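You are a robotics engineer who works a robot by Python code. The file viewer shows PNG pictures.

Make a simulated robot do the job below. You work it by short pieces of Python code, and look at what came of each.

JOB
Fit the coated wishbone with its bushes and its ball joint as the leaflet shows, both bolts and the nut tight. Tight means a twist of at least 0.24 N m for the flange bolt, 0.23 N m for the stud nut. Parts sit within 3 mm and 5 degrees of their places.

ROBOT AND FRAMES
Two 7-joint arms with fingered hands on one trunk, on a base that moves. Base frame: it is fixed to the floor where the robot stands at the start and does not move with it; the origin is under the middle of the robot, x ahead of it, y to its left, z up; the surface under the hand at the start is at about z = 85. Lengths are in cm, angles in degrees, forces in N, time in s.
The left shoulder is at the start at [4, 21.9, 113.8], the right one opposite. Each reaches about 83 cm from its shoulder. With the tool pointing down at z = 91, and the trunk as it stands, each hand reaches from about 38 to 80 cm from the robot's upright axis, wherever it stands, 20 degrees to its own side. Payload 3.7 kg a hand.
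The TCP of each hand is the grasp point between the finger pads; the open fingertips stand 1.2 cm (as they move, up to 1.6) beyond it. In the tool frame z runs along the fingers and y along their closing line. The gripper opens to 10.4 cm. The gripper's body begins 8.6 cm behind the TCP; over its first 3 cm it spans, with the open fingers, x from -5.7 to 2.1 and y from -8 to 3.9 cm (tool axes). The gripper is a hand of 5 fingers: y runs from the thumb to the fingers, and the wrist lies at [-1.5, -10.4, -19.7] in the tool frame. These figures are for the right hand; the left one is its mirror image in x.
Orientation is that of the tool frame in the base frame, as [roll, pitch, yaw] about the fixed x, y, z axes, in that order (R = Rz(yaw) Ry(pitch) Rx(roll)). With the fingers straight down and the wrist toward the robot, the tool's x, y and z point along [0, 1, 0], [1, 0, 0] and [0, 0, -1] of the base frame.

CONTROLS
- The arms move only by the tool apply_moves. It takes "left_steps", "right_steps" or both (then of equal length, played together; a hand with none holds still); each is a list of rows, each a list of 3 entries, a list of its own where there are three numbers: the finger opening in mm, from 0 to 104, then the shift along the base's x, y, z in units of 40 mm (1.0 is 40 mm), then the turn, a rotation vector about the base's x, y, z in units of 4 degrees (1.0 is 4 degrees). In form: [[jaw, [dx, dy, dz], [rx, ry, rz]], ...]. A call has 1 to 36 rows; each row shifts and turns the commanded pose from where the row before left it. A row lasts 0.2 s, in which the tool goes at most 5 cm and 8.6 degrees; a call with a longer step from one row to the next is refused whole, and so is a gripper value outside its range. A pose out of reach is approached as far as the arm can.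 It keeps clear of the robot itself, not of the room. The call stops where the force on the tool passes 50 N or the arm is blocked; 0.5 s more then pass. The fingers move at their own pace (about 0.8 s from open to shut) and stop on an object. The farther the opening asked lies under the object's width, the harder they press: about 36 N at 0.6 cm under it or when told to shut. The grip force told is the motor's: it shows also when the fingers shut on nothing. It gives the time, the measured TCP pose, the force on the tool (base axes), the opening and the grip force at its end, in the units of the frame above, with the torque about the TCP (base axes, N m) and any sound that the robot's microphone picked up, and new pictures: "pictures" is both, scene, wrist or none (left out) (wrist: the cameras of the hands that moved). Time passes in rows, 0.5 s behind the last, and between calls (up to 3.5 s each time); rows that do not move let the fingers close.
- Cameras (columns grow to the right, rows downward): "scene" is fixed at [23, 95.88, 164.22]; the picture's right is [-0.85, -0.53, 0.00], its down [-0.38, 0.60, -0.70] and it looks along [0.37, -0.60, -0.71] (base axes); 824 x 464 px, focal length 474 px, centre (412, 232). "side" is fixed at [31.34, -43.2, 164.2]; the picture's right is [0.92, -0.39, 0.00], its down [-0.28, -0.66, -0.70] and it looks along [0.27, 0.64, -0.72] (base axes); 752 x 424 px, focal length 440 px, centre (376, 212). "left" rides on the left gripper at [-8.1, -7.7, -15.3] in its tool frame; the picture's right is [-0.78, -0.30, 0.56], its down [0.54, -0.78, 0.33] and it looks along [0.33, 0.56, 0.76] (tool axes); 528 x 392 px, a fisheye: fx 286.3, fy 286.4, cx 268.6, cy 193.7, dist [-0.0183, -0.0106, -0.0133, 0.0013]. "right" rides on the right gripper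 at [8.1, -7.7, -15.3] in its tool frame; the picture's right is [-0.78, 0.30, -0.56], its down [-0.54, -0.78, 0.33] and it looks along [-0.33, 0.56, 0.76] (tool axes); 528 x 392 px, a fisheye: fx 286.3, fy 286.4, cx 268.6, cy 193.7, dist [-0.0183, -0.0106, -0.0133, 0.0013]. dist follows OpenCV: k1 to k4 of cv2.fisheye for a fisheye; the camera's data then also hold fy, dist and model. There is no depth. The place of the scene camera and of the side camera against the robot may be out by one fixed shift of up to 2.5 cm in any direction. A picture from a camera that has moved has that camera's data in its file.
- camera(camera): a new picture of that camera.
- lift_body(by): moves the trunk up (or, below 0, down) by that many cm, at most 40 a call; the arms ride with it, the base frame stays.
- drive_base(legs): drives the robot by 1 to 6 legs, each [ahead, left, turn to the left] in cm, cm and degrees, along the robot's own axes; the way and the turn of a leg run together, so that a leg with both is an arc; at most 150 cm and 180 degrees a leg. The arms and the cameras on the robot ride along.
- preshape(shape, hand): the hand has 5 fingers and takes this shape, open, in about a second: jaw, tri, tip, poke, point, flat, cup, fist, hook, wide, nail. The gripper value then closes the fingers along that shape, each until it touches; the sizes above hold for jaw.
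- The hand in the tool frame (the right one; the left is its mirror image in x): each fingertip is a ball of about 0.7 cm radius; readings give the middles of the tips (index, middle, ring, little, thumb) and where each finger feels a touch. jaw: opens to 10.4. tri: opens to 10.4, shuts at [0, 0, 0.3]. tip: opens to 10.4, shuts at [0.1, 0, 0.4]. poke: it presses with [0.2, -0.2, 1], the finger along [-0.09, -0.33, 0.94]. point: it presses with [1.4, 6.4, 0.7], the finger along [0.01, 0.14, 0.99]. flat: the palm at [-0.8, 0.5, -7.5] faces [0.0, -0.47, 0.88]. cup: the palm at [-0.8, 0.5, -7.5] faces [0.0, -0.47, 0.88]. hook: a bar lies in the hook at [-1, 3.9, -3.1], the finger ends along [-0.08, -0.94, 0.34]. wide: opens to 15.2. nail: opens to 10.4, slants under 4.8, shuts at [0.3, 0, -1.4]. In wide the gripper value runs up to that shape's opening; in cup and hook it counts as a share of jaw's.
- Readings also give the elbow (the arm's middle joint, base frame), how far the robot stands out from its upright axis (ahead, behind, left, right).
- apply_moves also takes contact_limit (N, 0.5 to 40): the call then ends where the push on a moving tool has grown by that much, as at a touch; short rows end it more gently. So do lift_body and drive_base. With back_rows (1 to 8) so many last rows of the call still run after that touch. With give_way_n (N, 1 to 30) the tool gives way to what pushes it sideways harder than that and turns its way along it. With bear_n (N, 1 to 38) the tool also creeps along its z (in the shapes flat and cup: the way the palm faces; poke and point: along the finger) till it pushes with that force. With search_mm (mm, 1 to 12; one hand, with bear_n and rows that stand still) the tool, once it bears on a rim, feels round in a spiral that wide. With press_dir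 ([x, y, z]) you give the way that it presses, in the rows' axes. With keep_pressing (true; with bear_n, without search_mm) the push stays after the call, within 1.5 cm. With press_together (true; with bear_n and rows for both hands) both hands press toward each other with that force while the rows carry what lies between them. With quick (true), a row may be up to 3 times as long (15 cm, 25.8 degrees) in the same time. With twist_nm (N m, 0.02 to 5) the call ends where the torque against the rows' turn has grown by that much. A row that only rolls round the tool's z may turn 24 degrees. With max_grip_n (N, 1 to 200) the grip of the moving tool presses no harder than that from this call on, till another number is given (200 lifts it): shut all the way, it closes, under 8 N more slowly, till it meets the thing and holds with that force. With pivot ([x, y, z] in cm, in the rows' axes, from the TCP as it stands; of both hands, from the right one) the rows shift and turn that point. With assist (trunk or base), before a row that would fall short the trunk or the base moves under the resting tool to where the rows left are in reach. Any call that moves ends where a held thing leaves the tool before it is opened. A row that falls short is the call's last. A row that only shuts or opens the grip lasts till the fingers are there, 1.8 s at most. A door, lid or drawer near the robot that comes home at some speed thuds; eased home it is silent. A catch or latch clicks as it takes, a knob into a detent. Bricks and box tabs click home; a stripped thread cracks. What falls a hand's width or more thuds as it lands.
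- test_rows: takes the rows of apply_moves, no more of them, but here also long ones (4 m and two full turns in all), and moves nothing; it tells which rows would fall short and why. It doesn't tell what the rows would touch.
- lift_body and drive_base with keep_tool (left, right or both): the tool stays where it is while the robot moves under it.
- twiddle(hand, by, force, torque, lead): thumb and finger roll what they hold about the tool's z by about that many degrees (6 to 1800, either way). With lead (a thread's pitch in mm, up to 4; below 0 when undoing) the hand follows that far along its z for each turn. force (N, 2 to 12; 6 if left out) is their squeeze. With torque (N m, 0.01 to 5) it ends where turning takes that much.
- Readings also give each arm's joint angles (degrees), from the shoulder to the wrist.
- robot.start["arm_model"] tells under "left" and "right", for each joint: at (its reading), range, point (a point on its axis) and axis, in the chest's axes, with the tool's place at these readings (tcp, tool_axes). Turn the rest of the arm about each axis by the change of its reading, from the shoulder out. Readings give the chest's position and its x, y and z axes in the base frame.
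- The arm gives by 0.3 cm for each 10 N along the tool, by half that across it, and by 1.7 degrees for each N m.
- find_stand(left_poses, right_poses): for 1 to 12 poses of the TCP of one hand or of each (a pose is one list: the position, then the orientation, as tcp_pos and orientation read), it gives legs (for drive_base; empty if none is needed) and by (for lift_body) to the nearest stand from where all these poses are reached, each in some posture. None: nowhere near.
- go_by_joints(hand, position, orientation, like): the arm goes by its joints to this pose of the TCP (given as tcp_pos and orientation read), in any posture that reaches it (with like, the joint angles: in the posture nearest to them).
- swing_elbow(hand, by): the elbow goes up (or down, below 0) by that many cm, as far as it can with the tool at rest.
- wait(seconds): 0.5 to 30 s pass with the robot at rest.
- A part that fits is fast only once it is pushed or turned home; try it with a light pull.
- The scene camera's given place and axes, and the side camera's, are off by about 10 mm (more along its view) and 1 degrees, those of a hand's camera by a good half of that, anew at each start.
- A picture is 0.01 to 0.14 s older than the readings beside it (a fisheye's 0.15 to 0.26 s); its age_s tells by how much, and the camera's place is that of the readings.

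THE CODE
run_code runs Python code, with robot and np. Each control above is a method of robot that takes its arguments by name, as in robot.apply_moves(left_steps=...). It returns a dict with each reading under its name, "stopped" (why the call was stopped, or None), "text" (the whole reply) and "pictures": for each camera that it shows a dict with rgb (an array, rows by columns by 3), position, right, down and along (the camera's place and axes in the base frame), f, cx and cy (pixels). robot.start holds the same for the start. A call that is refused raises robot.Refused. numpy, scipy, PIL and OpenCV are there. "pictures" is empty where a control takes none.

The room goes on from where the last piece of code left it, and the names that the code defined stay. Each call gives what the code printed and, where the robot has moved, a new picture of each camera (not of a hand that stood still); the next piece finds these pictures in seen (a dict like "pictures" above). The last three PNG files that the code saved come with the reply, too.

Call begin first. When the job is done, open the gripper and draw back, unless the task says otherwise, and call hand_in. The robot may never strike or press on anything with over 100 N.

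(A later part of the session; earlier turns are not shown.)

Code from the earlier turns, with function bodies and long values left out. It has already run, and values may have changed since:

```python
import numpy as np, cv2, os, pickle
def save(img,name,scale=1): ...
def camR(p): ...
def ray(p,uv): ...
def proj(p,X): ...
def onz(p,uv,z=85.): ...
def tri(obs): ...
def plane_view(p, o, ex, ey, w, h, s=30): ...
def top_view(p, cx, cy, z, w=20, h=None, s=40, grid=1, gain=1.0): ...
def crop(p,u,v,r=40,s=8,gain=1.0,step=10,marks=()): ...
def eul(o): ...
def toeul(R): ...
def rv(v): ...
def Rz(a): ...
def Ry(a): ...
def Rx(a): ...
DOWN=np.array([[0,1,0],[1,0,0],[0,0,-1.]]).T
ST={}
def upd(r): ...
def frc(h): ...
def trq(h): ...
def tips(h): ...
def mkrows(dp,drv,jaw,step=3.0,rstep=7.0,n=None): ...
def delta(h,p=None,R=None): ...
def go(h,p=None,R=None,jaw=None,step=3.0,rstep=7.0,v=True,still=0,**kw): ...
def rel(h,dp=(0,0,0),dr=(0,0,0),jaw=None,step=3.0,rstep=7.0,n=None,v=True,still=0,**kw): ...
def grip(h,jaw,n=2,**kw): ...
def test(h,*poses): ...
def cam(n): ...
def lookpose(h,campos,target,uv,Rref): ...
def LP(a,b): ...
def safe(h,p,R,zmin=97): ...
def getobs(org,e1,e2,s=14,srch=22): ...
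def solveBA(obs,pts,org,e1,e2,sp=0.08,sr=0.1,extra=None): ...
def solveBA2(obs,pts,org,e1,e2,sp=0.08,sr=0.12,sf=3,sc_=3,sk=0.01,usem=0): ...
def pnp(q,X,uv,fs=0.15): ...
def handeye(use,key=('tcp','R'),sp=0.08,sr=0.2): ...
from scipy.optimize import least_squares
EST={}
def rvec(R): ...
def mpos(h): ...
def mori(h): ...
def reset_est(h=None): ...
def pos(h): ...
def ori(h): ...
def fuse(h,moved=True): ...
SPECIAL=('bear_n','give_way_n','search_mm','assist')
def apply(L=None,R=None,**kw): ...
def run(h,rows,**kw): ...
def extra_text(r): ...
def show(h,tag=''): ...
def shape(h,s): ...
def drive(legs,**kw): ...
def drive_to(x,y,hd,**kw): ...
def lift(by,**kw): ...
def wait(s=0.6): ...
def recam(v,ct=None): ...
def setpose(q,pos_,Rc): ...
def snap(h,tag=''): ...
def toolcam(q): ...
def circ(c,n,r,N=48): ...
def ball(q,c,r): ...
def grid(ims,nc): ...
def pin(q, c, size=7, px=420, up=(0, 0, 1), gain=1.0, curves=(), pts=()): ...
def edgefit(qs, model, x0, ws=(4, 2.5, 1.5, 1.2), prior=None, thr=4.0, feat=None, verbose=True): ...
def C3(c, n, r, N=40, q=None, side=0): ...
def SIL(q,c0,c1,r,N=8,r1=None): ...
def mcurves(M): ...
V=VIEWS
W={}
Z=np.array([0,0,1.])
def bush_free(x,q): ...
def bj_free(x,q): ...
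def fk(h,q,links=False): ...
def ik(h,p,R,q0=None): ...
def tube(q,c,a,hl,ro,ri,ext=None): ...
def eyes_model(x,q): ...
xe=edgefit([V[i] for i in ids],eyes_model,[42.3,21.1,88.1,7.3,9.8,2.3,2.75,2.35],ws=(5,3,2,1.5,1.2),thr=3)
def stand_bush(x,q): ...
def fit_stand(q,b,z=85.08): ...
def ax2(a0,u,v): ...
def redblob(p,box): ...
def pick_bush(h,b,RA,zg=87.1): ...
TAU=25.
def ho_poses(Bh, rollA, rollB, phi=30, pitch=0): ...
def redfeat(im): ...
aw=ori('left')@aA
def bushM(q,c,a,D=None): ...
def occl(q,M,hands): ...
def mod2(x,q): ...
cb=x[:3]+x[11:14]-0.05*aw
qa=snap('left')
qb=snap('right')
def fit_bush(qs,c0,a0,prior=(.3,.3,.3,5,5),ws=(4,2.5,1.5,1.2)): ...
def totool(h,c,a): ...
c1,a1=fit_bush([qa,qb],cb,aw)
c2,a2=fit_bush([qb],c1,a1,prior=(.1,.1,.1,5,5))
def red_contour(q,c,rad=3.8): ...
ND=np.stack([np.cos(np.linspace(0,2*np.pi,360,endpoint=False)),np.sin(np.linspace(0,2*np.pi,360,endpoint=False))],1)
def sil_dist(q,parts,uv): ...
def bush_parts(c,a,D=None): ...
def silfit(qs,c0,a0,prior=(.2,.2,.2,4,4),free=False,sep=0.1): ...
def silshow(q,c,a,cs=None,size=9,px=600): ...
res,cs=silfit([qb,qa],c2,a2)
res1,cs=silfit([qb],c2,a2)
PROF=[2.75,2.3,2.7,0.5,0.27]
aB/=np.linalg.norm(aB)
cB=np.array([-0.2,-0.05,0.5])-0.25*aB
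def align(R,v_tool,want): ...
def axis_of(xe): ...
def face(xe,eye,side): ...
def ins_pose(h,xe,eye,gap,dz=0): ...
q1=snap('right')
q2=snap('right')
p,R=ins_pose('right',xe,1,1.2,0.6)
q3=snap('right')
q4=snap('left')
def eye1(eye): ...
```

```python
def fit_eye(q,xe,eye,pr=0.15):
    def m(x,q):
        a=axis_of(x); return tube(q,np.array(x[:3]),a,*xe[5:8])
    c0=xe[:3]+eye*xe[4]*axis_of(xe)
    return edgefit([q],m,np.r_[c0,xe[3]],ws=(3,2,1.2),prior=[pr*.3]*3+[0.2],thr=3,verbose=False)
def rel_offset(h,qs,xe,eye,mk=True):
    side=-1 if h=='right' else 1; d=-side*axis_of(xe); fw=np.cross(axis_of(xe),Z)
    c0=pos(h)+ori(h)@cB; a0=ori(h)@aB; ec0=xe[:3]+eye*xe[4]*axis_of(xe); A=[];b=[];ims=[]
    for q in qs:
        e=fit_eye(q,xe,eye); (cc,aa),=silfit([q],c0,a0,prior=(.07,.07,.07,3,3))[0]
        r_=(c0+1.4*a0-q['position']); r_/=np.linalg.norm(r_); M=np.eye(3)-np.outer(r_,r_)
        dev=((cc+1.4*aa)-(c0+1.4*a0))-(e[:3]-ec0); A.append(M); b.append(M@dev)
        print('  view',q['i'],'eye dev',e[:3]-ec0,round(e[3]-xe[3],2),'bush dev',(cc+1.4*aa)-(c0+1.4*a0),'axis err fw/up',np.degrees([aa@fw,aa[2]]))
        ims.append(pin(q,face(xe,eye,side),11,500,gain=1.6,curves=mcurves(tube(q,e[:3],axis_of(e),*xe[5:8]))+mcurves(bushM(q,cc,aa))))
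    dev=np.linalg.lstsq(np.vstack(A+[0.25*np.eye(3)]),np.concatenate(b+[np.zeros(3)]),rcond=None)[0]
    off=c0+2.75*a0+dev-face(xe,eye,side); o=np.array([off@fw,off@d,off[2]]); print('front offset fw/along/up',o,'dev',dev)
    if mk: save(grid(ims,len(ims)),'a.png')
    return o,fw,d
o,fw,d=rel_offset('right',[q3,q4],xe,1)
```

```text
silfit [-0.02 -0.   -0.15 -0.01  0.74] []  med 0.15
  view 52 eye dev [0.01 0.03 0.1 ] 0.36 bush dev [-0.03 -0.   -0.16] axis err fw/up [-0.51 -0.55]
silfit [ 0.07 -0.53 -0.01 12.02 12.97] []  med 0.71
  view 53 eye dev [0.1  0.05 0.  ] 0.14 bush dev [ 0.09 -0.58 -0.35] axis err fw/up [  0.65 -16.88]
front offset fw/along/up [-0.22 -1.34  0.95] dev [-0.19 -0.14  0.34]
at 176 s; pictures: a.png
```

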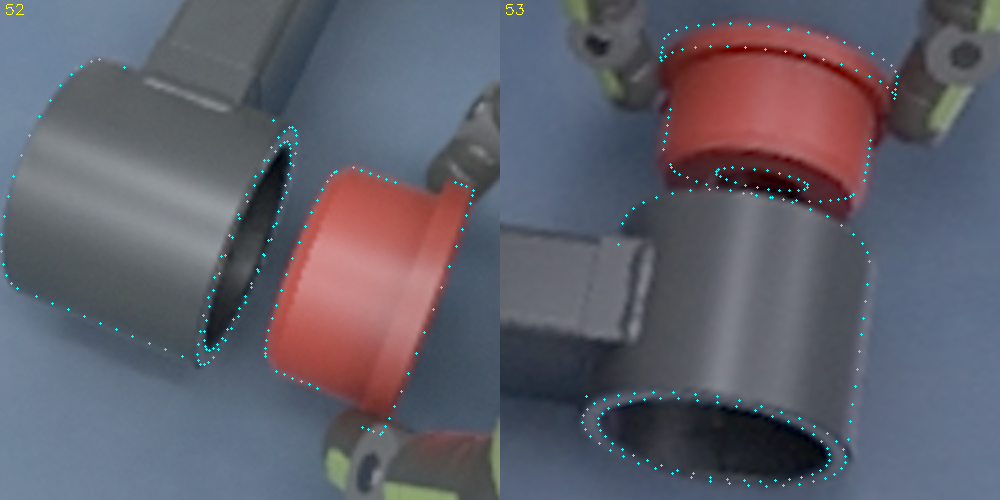

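```python
OCC=[]
_rc=red_contour
def red_contour(q,c,rad=3.8):
    cs=_rc(q,c,rad)
    for P in OCC: cs=cs[sil_dist(q,[P],cs)>2.0]
    return cs
def eye_hull(xe,eye):
    return np.vstack([circ(face(xe,eye,s),axis_of(xe),xe[6],48) for s in(1,-1)])
OCC=[eye_hull(xe,1)]
o,fw,d=rel_offset('right',[q3,q4],xe,1)
p0=pos('right')
r=rel('right',[0,0,-1.0],n=10,contact_limit=2); print(pos('right')-p0)
r=rel('right',still=3); 
```

```text
silfit [-0.02 -0.   -0.15 -0.01  0.74] []  med 0.15
  view 52 eye dev [0.01 0.03 0.1 ] 0.36 bush dev [-0.03 -0.   -0.16] axis err fw/up [-0.51 -0.55]
silfit [-0.01 -0.72  0.59 23.04 20.81] []  med 1.08
  view 53 eye dev [0.1  0.05 0.  ] 0.14 bush dev [ 0.08 -0.85  0.04] axis err fw/up [  3.49 -27.07]
front offset fw/along/up [-0.34 -1.44  1.43] dev [-0.3  -0.25  0.82]
 R p [42.03 24.36 88.51] dm [0. 0. 0.] o [179.7 -25.7  98.3] F [0.2 1.1 1.3] T [-0.01  0.    0.02] op 4.63 g 11.8 right_touch: [[0.09, 2.66, 0.47], -, -, -, [-0.01, -2.72, 0.42]] | right joints allow a turn about the tool's z of: [130.0, -170.0] | stopped in row 9 (right hand): the force on the tool changed by as much as was asked; the commanded pose now lies on the row's line, as far along as the tool got
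[ 0.01 -0.21 -0.58]
 R p [42.03 24.36 88.51] dm [0.   0.02 0.  ] o [179.7 -25.7  98.3] F [0.5 0.8 1. ] T [ 0.    0.   -0.04] op 4.63 g 11.7 left_mean force: [0.01, 0.08, -0.46] | right_mean force: [-0.23, 0.19, 0.65] | right_touch: [[0.04, 2.56, 0.56], -, -, -, [-0.05, -2.73, 0.39]] | right joints allow a turn about the tool's z of: [130.0, -170.0]
at 180 s; pictures: scene, right, side, a.png
```

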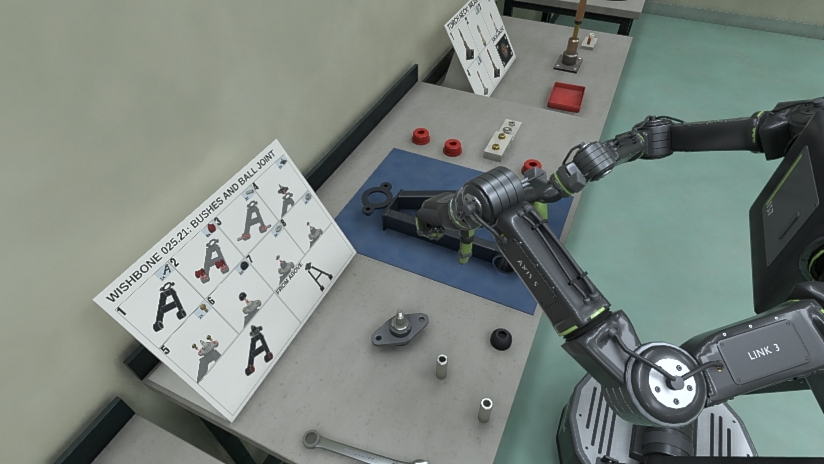

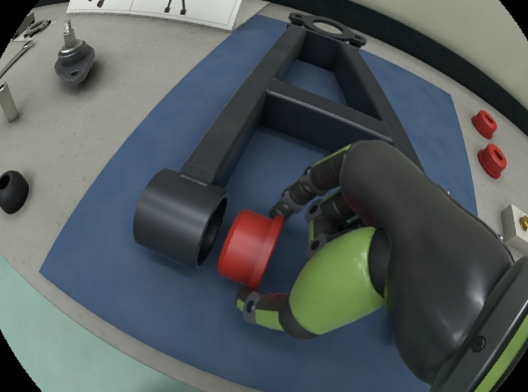

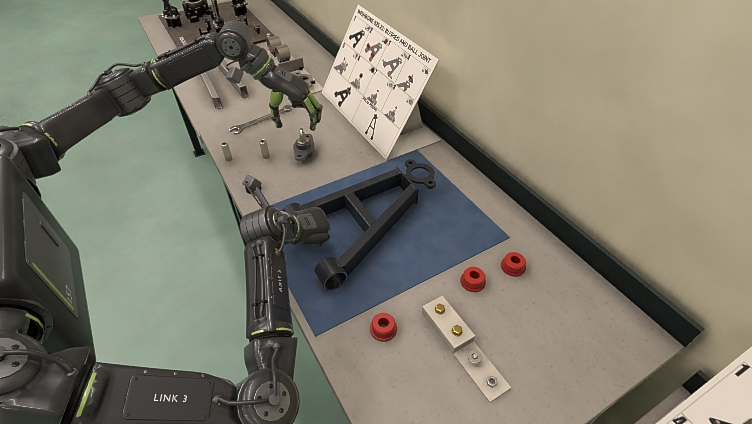

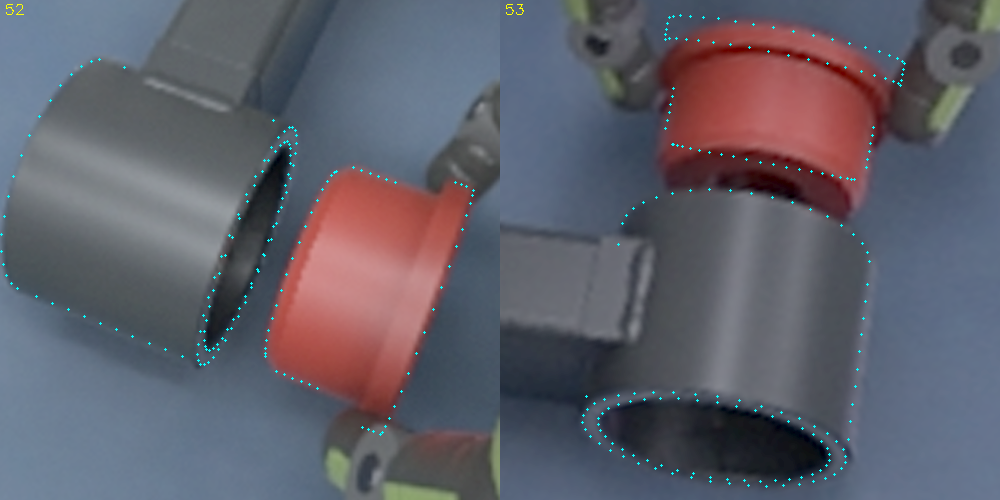

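```python
_apply=apply
def apply(L=None,R=None,**kw):
    E0={h:[EST[h][0].copy(),EST[h][1].copy(),EST[h][2]] for h in EST}
    r=_apply(L,R,**kw)
    if r['stopped'] and "row's line" in r['stopped'] and not any(k in kw for k in SPECIAL):
        for h,rows in(('left',L),('right',R)):
            if rows and not np.any([row[2] for row in rows if np.linalg.norm(row[2])>0.1]):
                dp=np.sum([row[1] for row in rows],0)*4
                if np.linalg.norm(dp)>1e-6:
                    u=dp/np.linalg.norm(dp); p=E0[h][0]+u*((mpos(h)-E0[h][0])@u)
                    if np.linalg.norm(p-mpos(h))<0.4: EST[h]=[p,E0[h][1],3]
    return r
EST['right']=[np.array([42.02,24.55,88.51]),q3['R'].copy(),3]
rel('right',[0,0,0.08]+0.7*d,n=4,still=1)
def lateral(h,q,xe,eye):
    side=-1 if h=='right' else 1; d=-side*axis_of(xe); fw=np.cross(axis_of(xe),Z)
    c0=q['tcp']+q['R']@cB; a0=q['R']@aB
    e=fit_eye(q,xe,eye); (cc,aa),=silfit([q],c0,a0,prior=(.07,.07,.07,3,3))[0]
    # both brought to the same height along their own rays
    def toz(X,z): v=X-q['position']; return q['position']+v*(z-q['position'][2])/v[2]
    f=toz(e[:3]+side*xe[5]*axis_of(e),xe[2]); t=toz(cc+1.4*aa,xe[2])+1.35*aa
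    o=t-f; print('eye dev',e[:3]-xe[:3]-eye*xe[4]*axis_of(xe),'yaw',round(e[3],2),'| front fw %.2f along %.2f'%(o@fw,o@d),'axis err fw/up',np.degrees([aa@np.cross(axis_of(e),Z),aa[2]]))
    save(pin(q,face(xe,eye,side),11,700,gain=1.6,curves=mcurves(tube(q,e[:3],axis_of(e),*xe[5:8]))+mcurves(bushM(q,cc,aa))),'a.png')
    return o@fw,o@d,fw,d
lf,al,fw,d=lateral('right',snap('right'),xe,1)
```

```text
R p [41.92 25.2  88.58] dm [-0.01 -0.12 -0.04] o [179.9 -25.7  98.2] F [0.9 0.3 0.9] T [-0.02  0.    0.01] op 4.62 g 12.2 right_touch: [[-0.12, 2.64, 0.47], -, -, -, [-0.15, -2.74, 0.48]] | right joints allow a turn about the tool's z of: [130.0, -170.0]
silfit [-0.01  0.02 -0.22 -0.27  0.6 ] []  med 0.14
eye dev [0.01 0.13 0.05] yaw 7.49 | front fw -0.15 along -0.71 axis err fw/up [-0.65 -0.31]
at 181 s; pictures: scene, right, side, a.png
```

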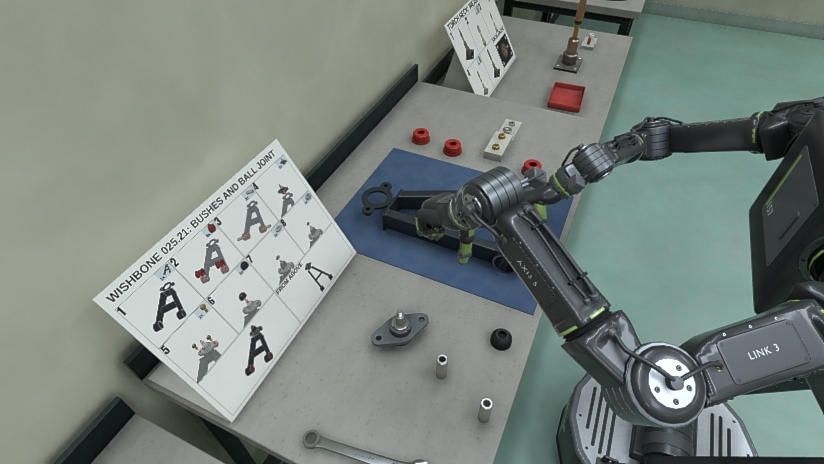

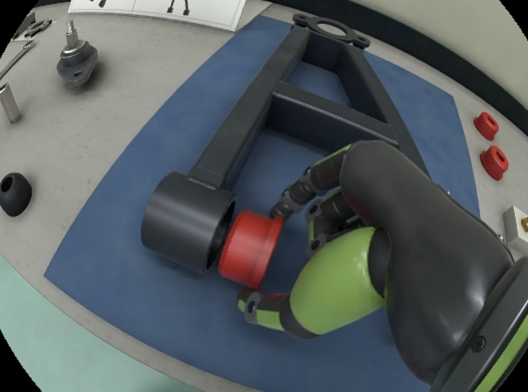

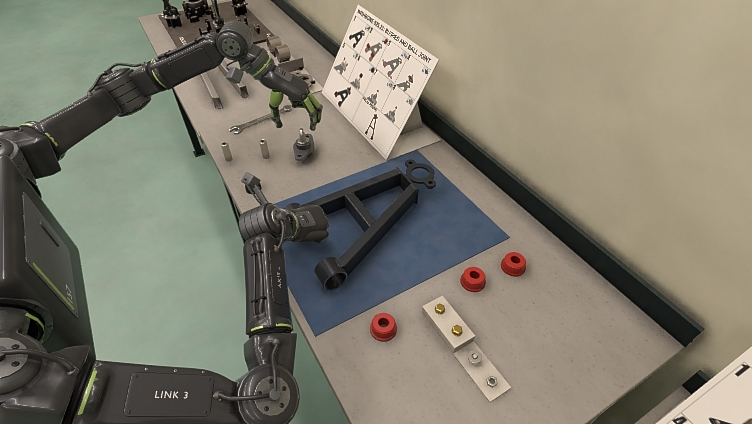

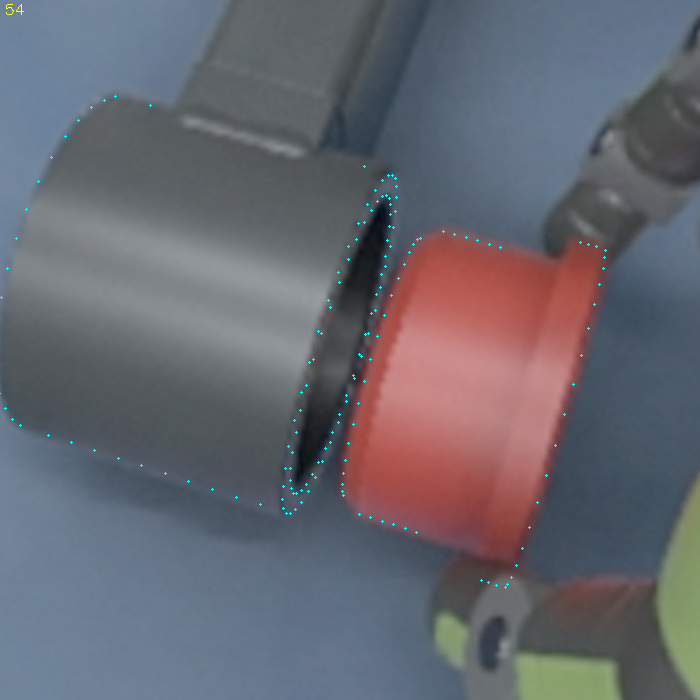

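```python
rel('right',-lf*fw,n=1)
p0=pos('right')
r=rel('right',d*(-al+1.6),n=12,contact_limit=3); print('went',(pos('right')-p0)@d)
q=snap('right'); save(pin(q,face(xe,1,-1),11,700,gain=1.6,curves=mcurves(eye1(1)(xe,q))),'a.png')
```

```text
R p [42.09 25.22 88.59] dm [ 0.06 -0.    0.04] o [179.8 -25.7  98.2] F [ 0.7  0.6 -0.4] T [-0.07  0.    0.01] op 4.62 g 12.1 right_touch: [[-0.08, 2.54, 0.5], -, -, -, [-0.12, -2.69, 0.39]] | right joints allow a turn about the tool's z of: [130.0, -160.0]
 R p [41.95 26.27 88.59] dm [0.09 0.01 0.12] o [179.8 -25.7  98.2] F [ 0.1 -2.   1.7] T [-0.01  0.04  0.03] op 4.59 g 11.8 right_touch: [[-0.16, 2.58, 0.51], -, -, -, [-0.1, -2.79, 0.38]] | right joints allow a turn about the tool's z of: [140.0, -160.0] | stopped in row 8 (right hand): the force on the tool changed by as much as was asked; the commanded pose now lies on the row's line, as far along as the tool got
went 1.055153439726199
at 183 s; pictures: scene, right, side, a.png
```

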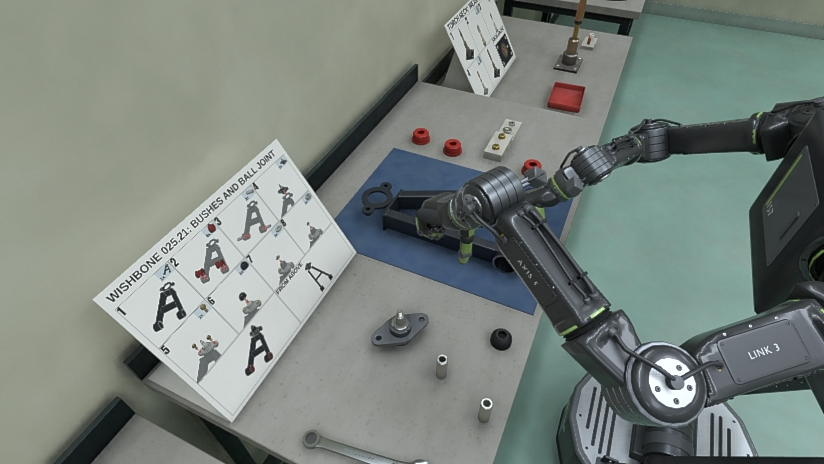

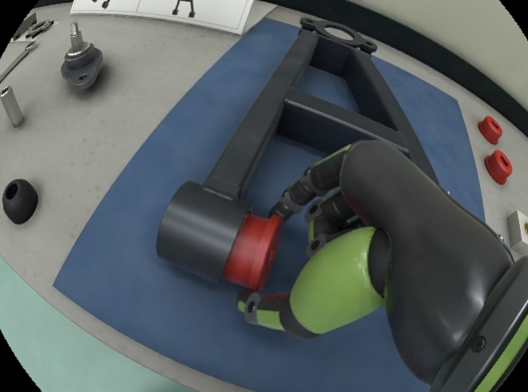

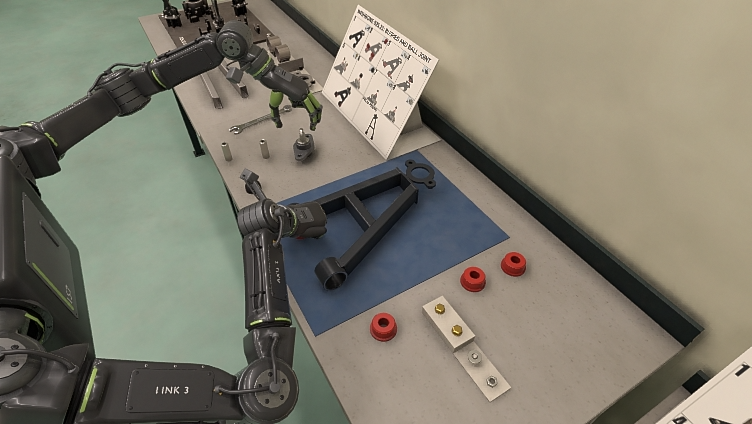

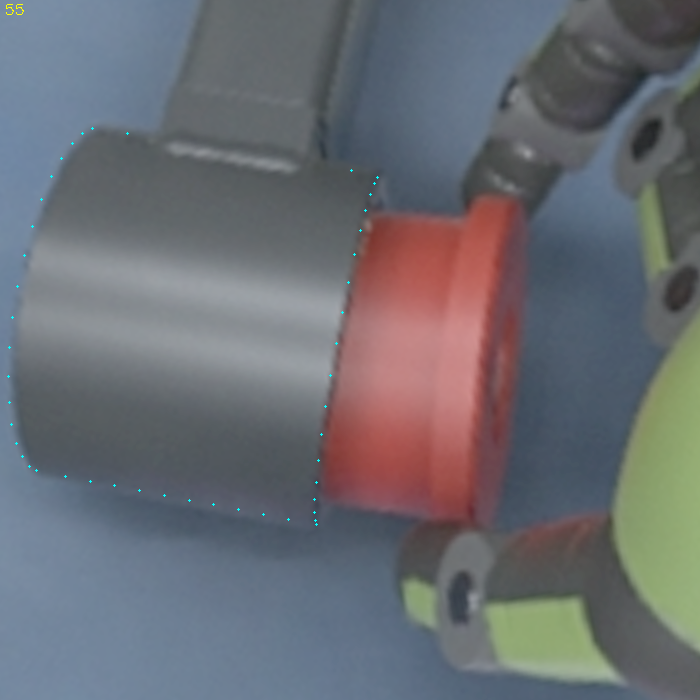

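```python
rel('right',-1.0*d+0.35*Z,n=5)
grip('right',30,max_grip_n=20)
q=snap('right'); q4=snap('left')
c0=q['tcp']+q['R']@cB; a0=q['R']@aB
a0=rv(-np.cross(d,Z)*10)@a0; print(a0)
(cc,aa),=silfit([q],c0,a0,prior=(.1,.1,.1,8,8))[0]; print(totool('right',cc+0.25*aa,aa),np.degrees(np.arcsin(aa[2])))
c2,a2=fit_bush([q,q4],cc,aa,prior=(.1,.1,.1,4,4)); print(totool('right',c2+0.25*a2,a2),np.degrees(np.arcsin(a2[2])))
save(grid([pin(k,face(xe,1,-1)-d,11,700,gain=1.6,curves=mcurves(eye1(1)(xe,k))+mcurves(bushM(k,cc,aa))) for k in(q,q4)],2),'a.png')
```

```text
R p [42.08 25.28 88.9 ] dm [ 0.01  0.01 -0.11] o [179.8 -25.7  98.2] F [-0.8 -0.6 -0.5] T [ 0.02 -0.01  0.  ] op 4.54 g 11.9 right_touch: [[-0.03, 2.61, 0.52], -, -, -, [-0.05, -2.76, 0.41]] | right joints allow a turn about the tool's z of: [130.0, -160.0]
 R p [42.08 25.28 88.9 ] dm [-0.    0.01 -0.11] o [179.8 -25.7  98.2] F [-0.5 -0.6 -0.4] T [ 0.01 -0.01 -0.02] op 4.37 g 19.7 left_mean force: [0.51, -0.27, -0.23] | right_mean force: [-0.35, 0.2, -0.01] | right_touch: [[-0.12, 2.63, 0.47], -, -, -, [-0.04, -2.79, 0.46]] | right joints allow a turn about the tool's z of: [130.0, -160.0]
[-0.13  0.98 -0.17]
silfit [-0.01  0.02 -0.26 -4.8  -6.87] []  med 0.16
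(array([-0.31, -0.06,  0.78]), array([0.89, 0.  , 0.46])) -1.7091379572355303
fit [42.03 25.33 87.92  2.    1.42] n [40, 46] med 0.16
(array([-0.38, -0.05,  0.91]), array([0.87, 0.01, 0.5 ])) -4.069992115104842
at 185 s; pictures: scene, right, side, a.png
```

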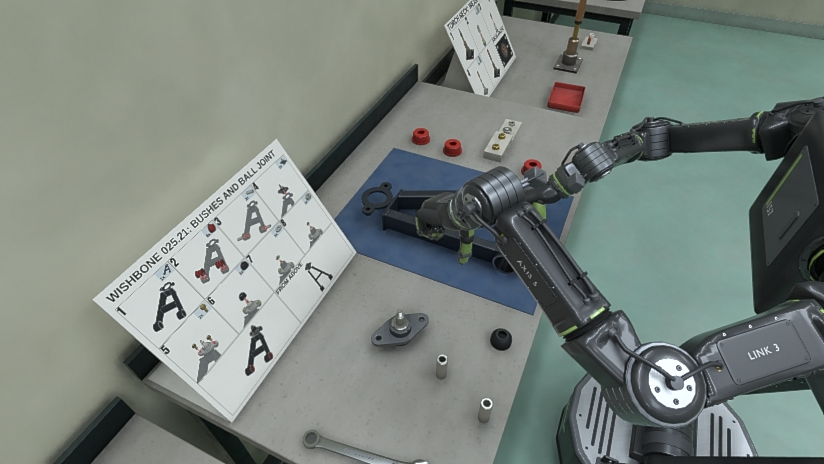

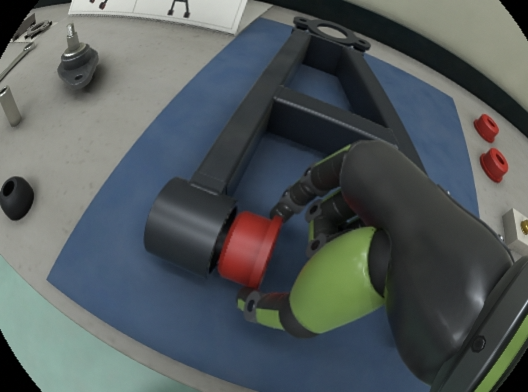

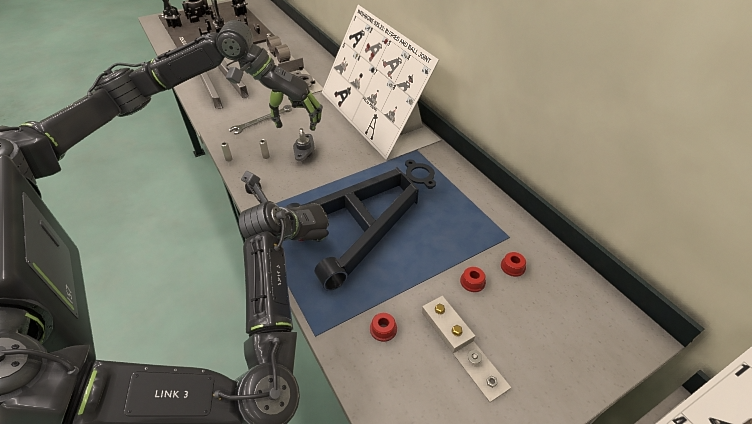

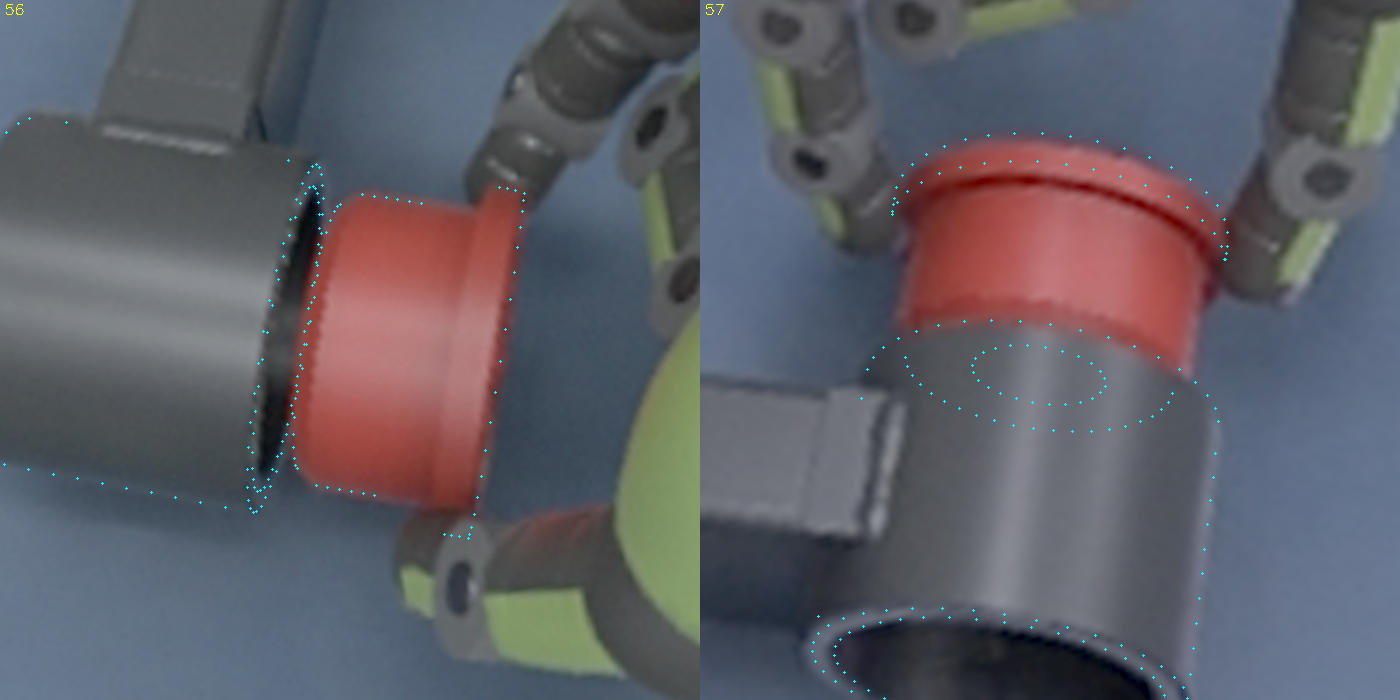

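```python
def hidden(q,P,c,a,hl,ro):
    # points P hidden by the solid cylinder
    t=np.linspace(0.0,0.35,60)[None,:,None]; X=P[:,None]+(q['position']-P)[:,None]*t-c; s=X@a; r=np.linalg.norm(X-s[...,None]*a,axis=-1)
    return ((abs(s)<hl)&(r<ro)).any(1)
def joint(qs,xe,eye,c0,a0,sep=0.15):
    ec=xe[:3]+eye*xe[4]*axis_of(xe); n=len(qs); idx={q['i']:k for k,q in enumerate(qs)}; cache={}
    def parts(x,q):
        k=idx[q['i']]; sh=x[9+3*(k-1):12+3*(k-1)] if k else 0
        ae=axis_of([0,0,0,xe[3]+x[3]]); e=ec+x[:3]+sh; ab=ax2(a0,x[7],x[8]); b=c0+1.4*a0+x[4:7]+x[:3]+sh-1.4*ab
        return e,ae,b,ab
    def m(x,q):
        e,ae,b,ab=parts(x,q); ME=tube(q,e,ae,*xe[5:8]); MB=bushM(q,b,ab)
        if q['i'] not in cache:
            cache[q['i']]=[~(hidden(q,k[0],b+1.4*ab,ab,1.5,2.45)|hidden(q,k[0],b+.25*ab,ab,.35,2.85)) for k in ME]+[~hidden(q,k[0],e,ae,xe[5]+0.15,xe[6]+0.1) for k in MB]
        return [(k[0],k[1],k[2]&v) for k,v in zip(ME+MB,cache[q['i']])]
    x=edgefit(qs,m,np.zeros(9+3*(n-1)),ws=(2.5,1.5,1.2,1.2),prior=[.1,.1,.1,.3,.3,.3,.3,4,4]+[sep]*(3*n-3),thr=3,verbose=False)
    e,ae,b,ab=parts(x,qs[0]); d=ae*np.sign(ae@ab); fw=np.cross(ae,Z); f=e-xe[5]*d; B=np.array([fw,d,Z])
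    print('eye dev',x[:4],'view shift',x[9:],'\n back fw/along/up',B@(b-f),'front',B@(b+2.75*ab-f),'axis err fw/up',np.degrees([ab@fw,ab[2]]))
    save(grid([pin(q,f-d,11,650,gain=1.6,curves=mcurves(m(x,q))) for q in qs],2),'a.png')
    return B@(b-f),B@(b+2.75*ab-f),ab,B
res=joint([q,q4],xe,1,cc,aa)
print('mat corner',tri([(V[25],(207,429-392)),(V[26],(740-528,446-392)),(V[30],(1302-1056,69)),(V[31],(329,424-392))]))
print('mat corner',tri([(V[22],(108,336)),(V[25],(16,726-392)),(V[41],(528,0))][:2]))
def plane_z(pairs,c,size,zs):
    out=[]
    for z in zs:
        s_=0
        for i,j in pairs:
            A,B=[cv2.cvtColor(top_view(k,c[0],c[1],z,size,size,12,0),cv2.COLOR_RGB2GRAY).astype(np.float32) for k in(i,j)]
            A,B=[cv2.GaussianBlur(k,(0,0),1.2)-cv2.GaussianBlur(k,(0,0),8) for k in(A,B)]
            s_+=(A*B).sum()/np.sqrt((A*A).sum()*(B*B).sum())
        out.append(s_/len(pairs))
    k=int(np.argmax(out)); return zs[k],out[k]
zs=np.arange(84,86,0.05)
print('bench',plane_z([(W[4],W[13]),(W[5],W[14]),(W[6],W[13]),(W[6],W[5])],(61,60),8,zs))
print('mat edge/bench',plane_z([(V[22],V[30]),(V[23],V[29]),(V[22],V[29])],(38,21),8,zs))
```

```text
eye dev [ 0.04 -0.08  0.16  0.09] view shift [ 0.05  0.13 -0.16] 
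 back fw/along/up [ 0.05 -3.19  0.1 ] front [ 0.03 -0.44 -0.05] axis err fw/up [-0.45 -3.23]
mat corner (array([86.37,  7.  , 85.25]), [0.8, 0.3, 0.4, 1.2])
mat corner (array([36.53,  0.48, 85.12]), [0.2, 0.2])
bench (np.float64(84.89999999999995), np.float32(0.86946213))
mat edge/bench (np.float64(85.59999999999991), np.float32(0.094408356))
at 185 s; pictures: a.png
```

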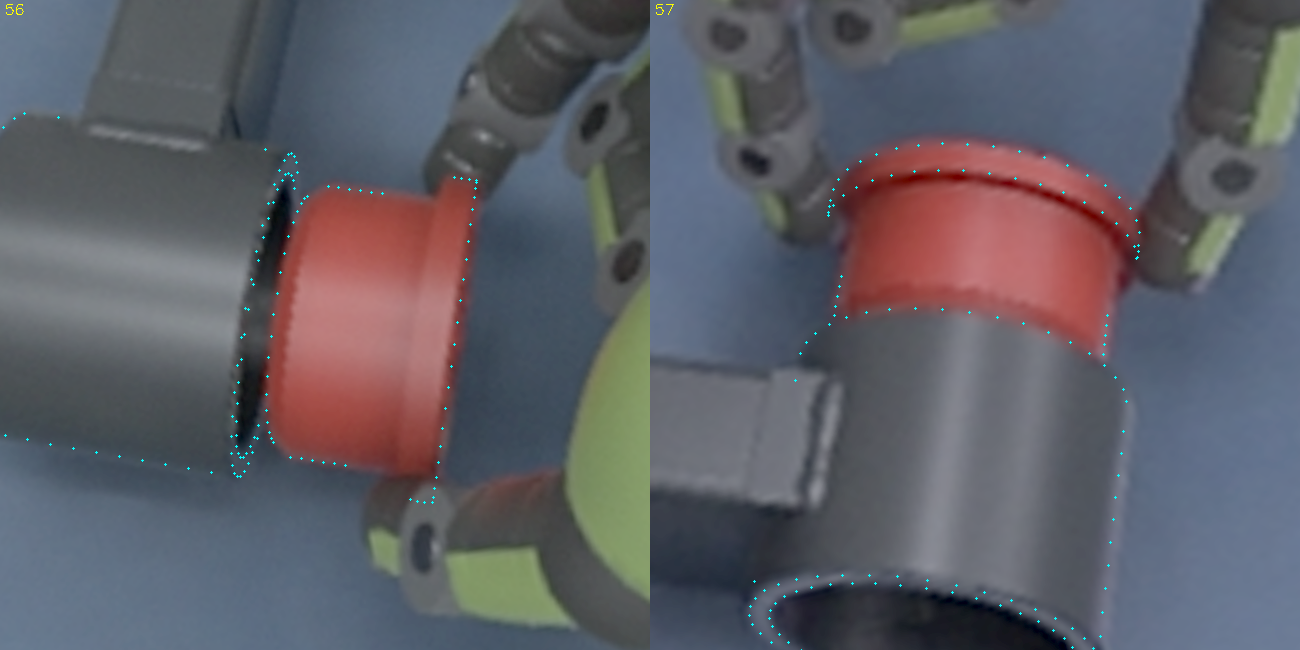

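```python
axp=np.cross(d,Z)   # turning about +axp lifts the nose
print((rv(axp*5)@d)[2])
piv=(cc+1.4*aa)-pos('right')
rel('right',[0,0,-0.06],axp*2.5,n=2,pivot=list(map(float,piv)))
p0=pos('right')
r=rel('right',d*(0.44+1.6),n=12,contact_limit=4); print('went',(pos('right')-p0)@d)
rel('right',still=3)
q=snap('right'); save(pin(q,face(xe,1,-1),11,700,gain=1.6,curves=mcurves(eye1(1)(xe,q))),'a.png')
```

```text
0.08715574274765817
 R p [42.09 25.25 88.81] dm [0.01 0.02 0.1 ] o [179.8 -28.1  98.2] F [ 0.3 -0.3 -0.1] T [0.   0.   0.01] op 4.28 g 20.1 right_touch: [[-0.09, 2.52, 0.54], -, -, -, [-0.03, -2.71, 0.4]] | right joints allow a turn about the tool's z of: [130.0, -50.0]
 R p [41.8  27.28 88.79] dm [-0.13  0.04 -0.09] o [179.9 -28.1  98.2] F [-1.7 -1.8  0.7] T [-0.03  0.02  0.03] op 4.24 g 19.9 right_touch: [[-0.17, 2.62, 0.56], -, -, -, [-0.09, -2.7, 0.47]] | right joints allow a turn about the tool's z of: [140.0, -50.0]
went 2.051422746218948
 R p [41.8  27.28 88.79] dm [-0.13  0.04 -0.08] o [179.9 -28.1  98.2] F [-0.6 -0.9 -0.8] T [0.   0.04 0.03] op 4.24 g 20.2 left_mean force: [0.14, 0.21, 0.12] | right_mean force: [-1.02, -0.48, 0.04] | right_touch: [[-0.07, 2.54, 0.52], -, -, -, [-0.08, -2.71, 0.44]] | right joints allow a turn about the tool's z of: [140.0, -50.0]
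at 190 s; pictures: scene, right, side, a.png
```

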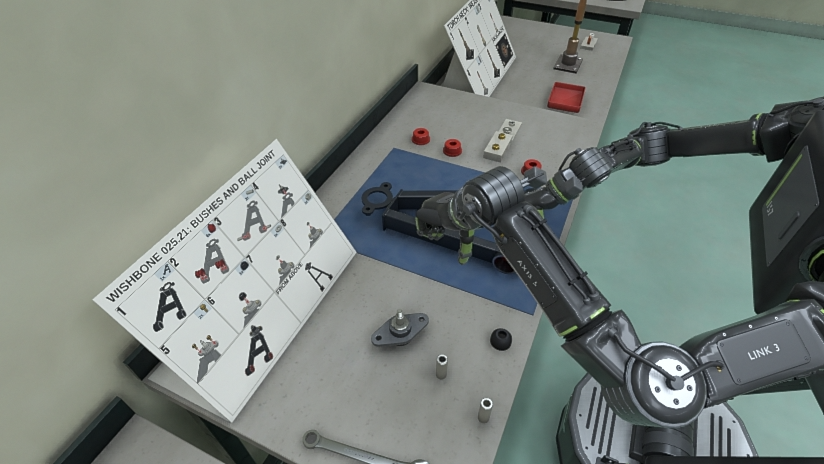

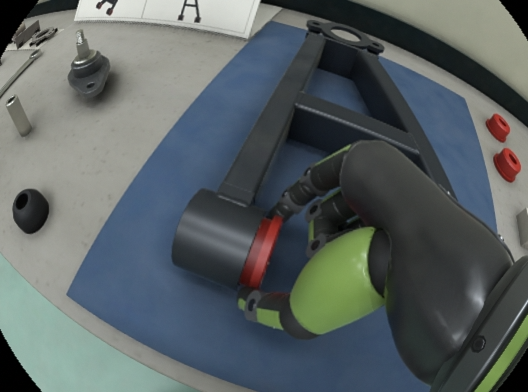

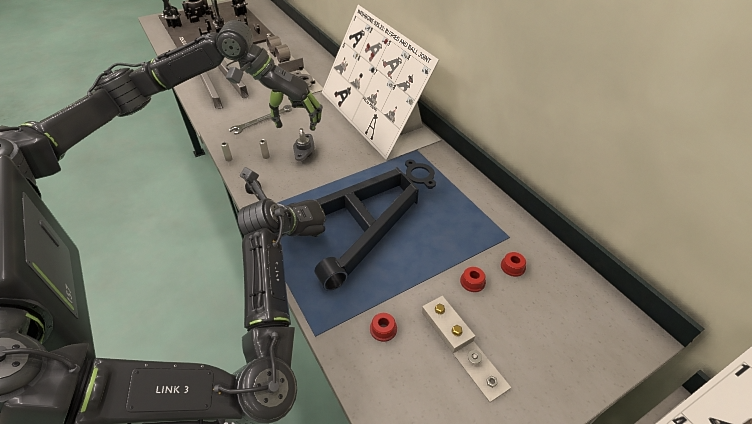

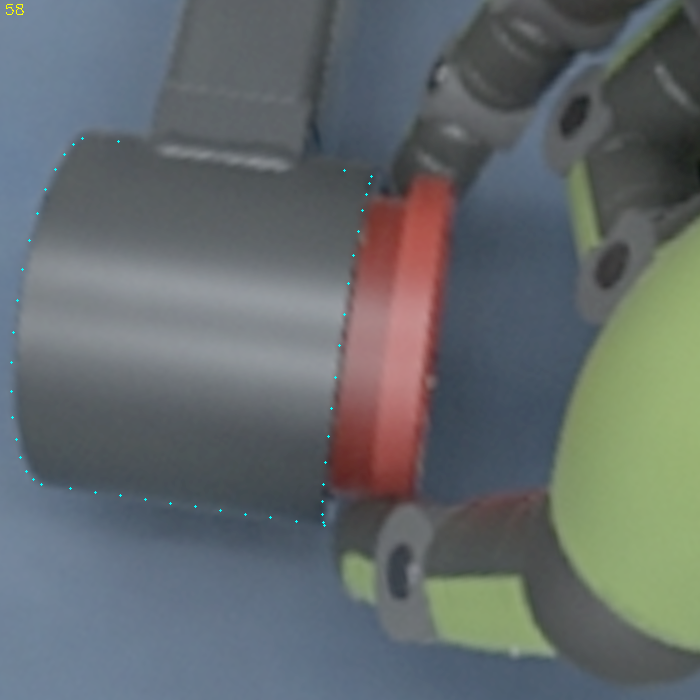

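```python
grip('right',64,n=3)
rel('right',-1.8*d,n=3)
q=snap('right'); im1=pin(q,face(xe,1,-1),11,600,gain=1.6,curves=mcurves(eye1(1)(xe,q)))
grip('right',24,n=3); print(ST['right_fingertips'])
T=tips('right')[[0,4]]; f=face(xe,1,-1); print('tips fw/along/up',(T-f)@np.array([fw,d,Z]).T)
q=snap('right'); save(grid([im1,pin(q,face(xe,1,-1),11,600,gain=1.6,curves=mcurves(eye1(1)(xe,q)))],2),'a.png')
```

```text
R p [41.8  27.28 88.79] dm [-0.12  0.05 -0.08] o [179.9 -28.1  98.2] F [-0.5  0.  -0.2] T [ 0.01 -0.02 -0.01] op 6.57 g 0.0 left_mean force: [0.11, 0.02, 0.01] | right_mean force: [-0.05, 0.06, -0.19] | right joints allow a turn about the tool's z of: [140.0, -50.0]
 R p [42.05 25.53 88.8 ] dm [0.08 0.17 0.03] o [179.9 -28.1  98.2] F [ 0.1 -0.7 -1.1] T [0.01 0.   0.02] op 6.57 g 0.1 right joints allow a turn about the tool's z of: [130.0, -50.0]
 R p [42.05 25.53 88.8 ] dm [0.12 0.15 0.03] o [179.9 -28.1  98.2] F [1.1 0.2 0.8] T [0.03 0.01 0.  ] op 2.32 g 0.0 left_mean force: [-0.15, 0.14, 0.16] | right_mean force: [0.18, 0.01, 0.27] | right joints allow a turn about the tool's z of: [130.0, -50.0]
[[0.01, 1.85, 0.47], [-0.83, -0.44, -4.64], [-2.52, -0.62, -5.48], [-3.7, -0.76, -6.25], [-0.01, -1.89, 0.27]]
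tips fw/along/up [[ 2.05 -2.57  0.45]
 [-1.69 -2.72  0.61]]
at 194 s; pictures: scene, right, side, a.png
```

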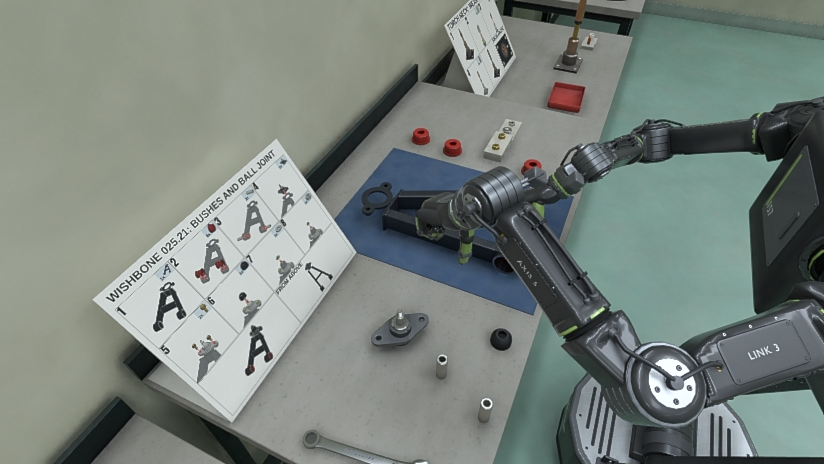

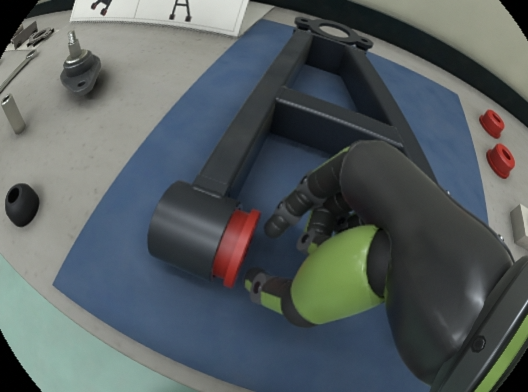

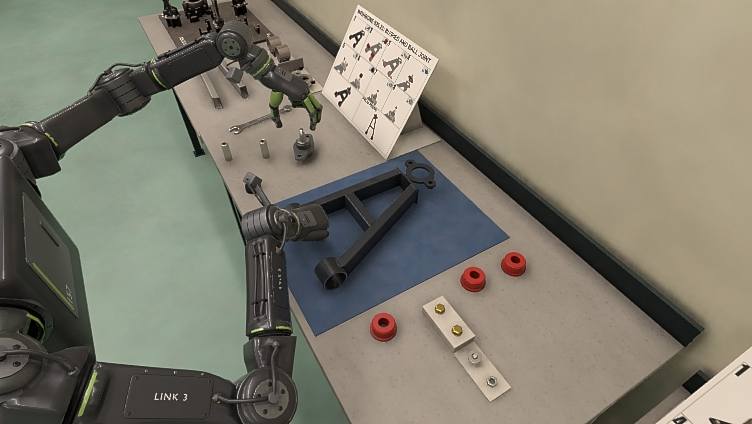

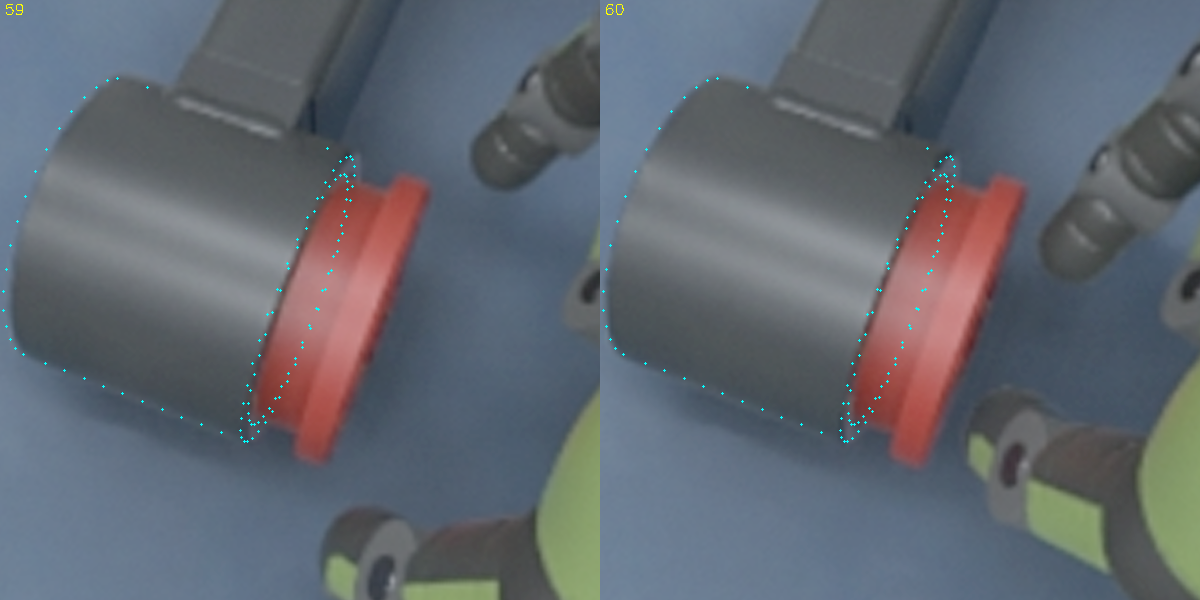

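```python
rel('right',-0.15*fw-0.45*Z,n=2)
p0=pos('right')
r=rel('right',d*1.9,n=12,contact_limit=4); print('went',(pos('right')-p0)@d)
rel('right',still=3)
q=snap('right'); save(pin(q,face(xe,1,-1),11,700,gain=1.6,curves=mcurves(eye1(1)(xe,q))),'a.png')
```

```text
R p [41.92 25.51 88.35] dm [0.1  0.02 0.  ] o [179.9 -28.   98.1] F [-0.6 -0.5  0.3] T [0.   0.01 0.  ] op 2.32 g 0.1 right joints allow a turn about the tool's z of: [130.0, -50.0]
 R p [41.75 26.83 88.35] dm [0.12 0.02 0.01] o [179.9 -28.   98.1] F [-0.6 -2.4  0.3] T [-0.02  0.   -0.05] op 2.46 g 0.0 right_touch: [[0.27, 2.03, 1.08], -, -, -, [0.62, -2.08, 0.84]] | right joints allow a turn about the tool's z of: [150.0, -50.0] | heard: snap | stopped in row 12 (right hand): the force on the tool changed by as much as was asked; the commanded pose now lies on the row's line, as far along as the tool got
went 1.33238294564687
 R p [41.75 26.83 88.35] dm [ 0.1  -0.    0.01] o [179.9 -28.   98.1] F [-0.7 -3.5  0.7] T [ 0.   -0.05 -0.02] op 2.37 g 0.0 left_mean force: [-0.04, 0.02, -0.02] | right_mean force: [-0.87, -2.77, 0.57] | right_touch: [[0.29, 1.95, 1.14], -, -, -, -] | right joints allow a turn about the tool's z of: [150.0, -50.0]
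at 199 s; pictures: scene, right, side, a.png
```

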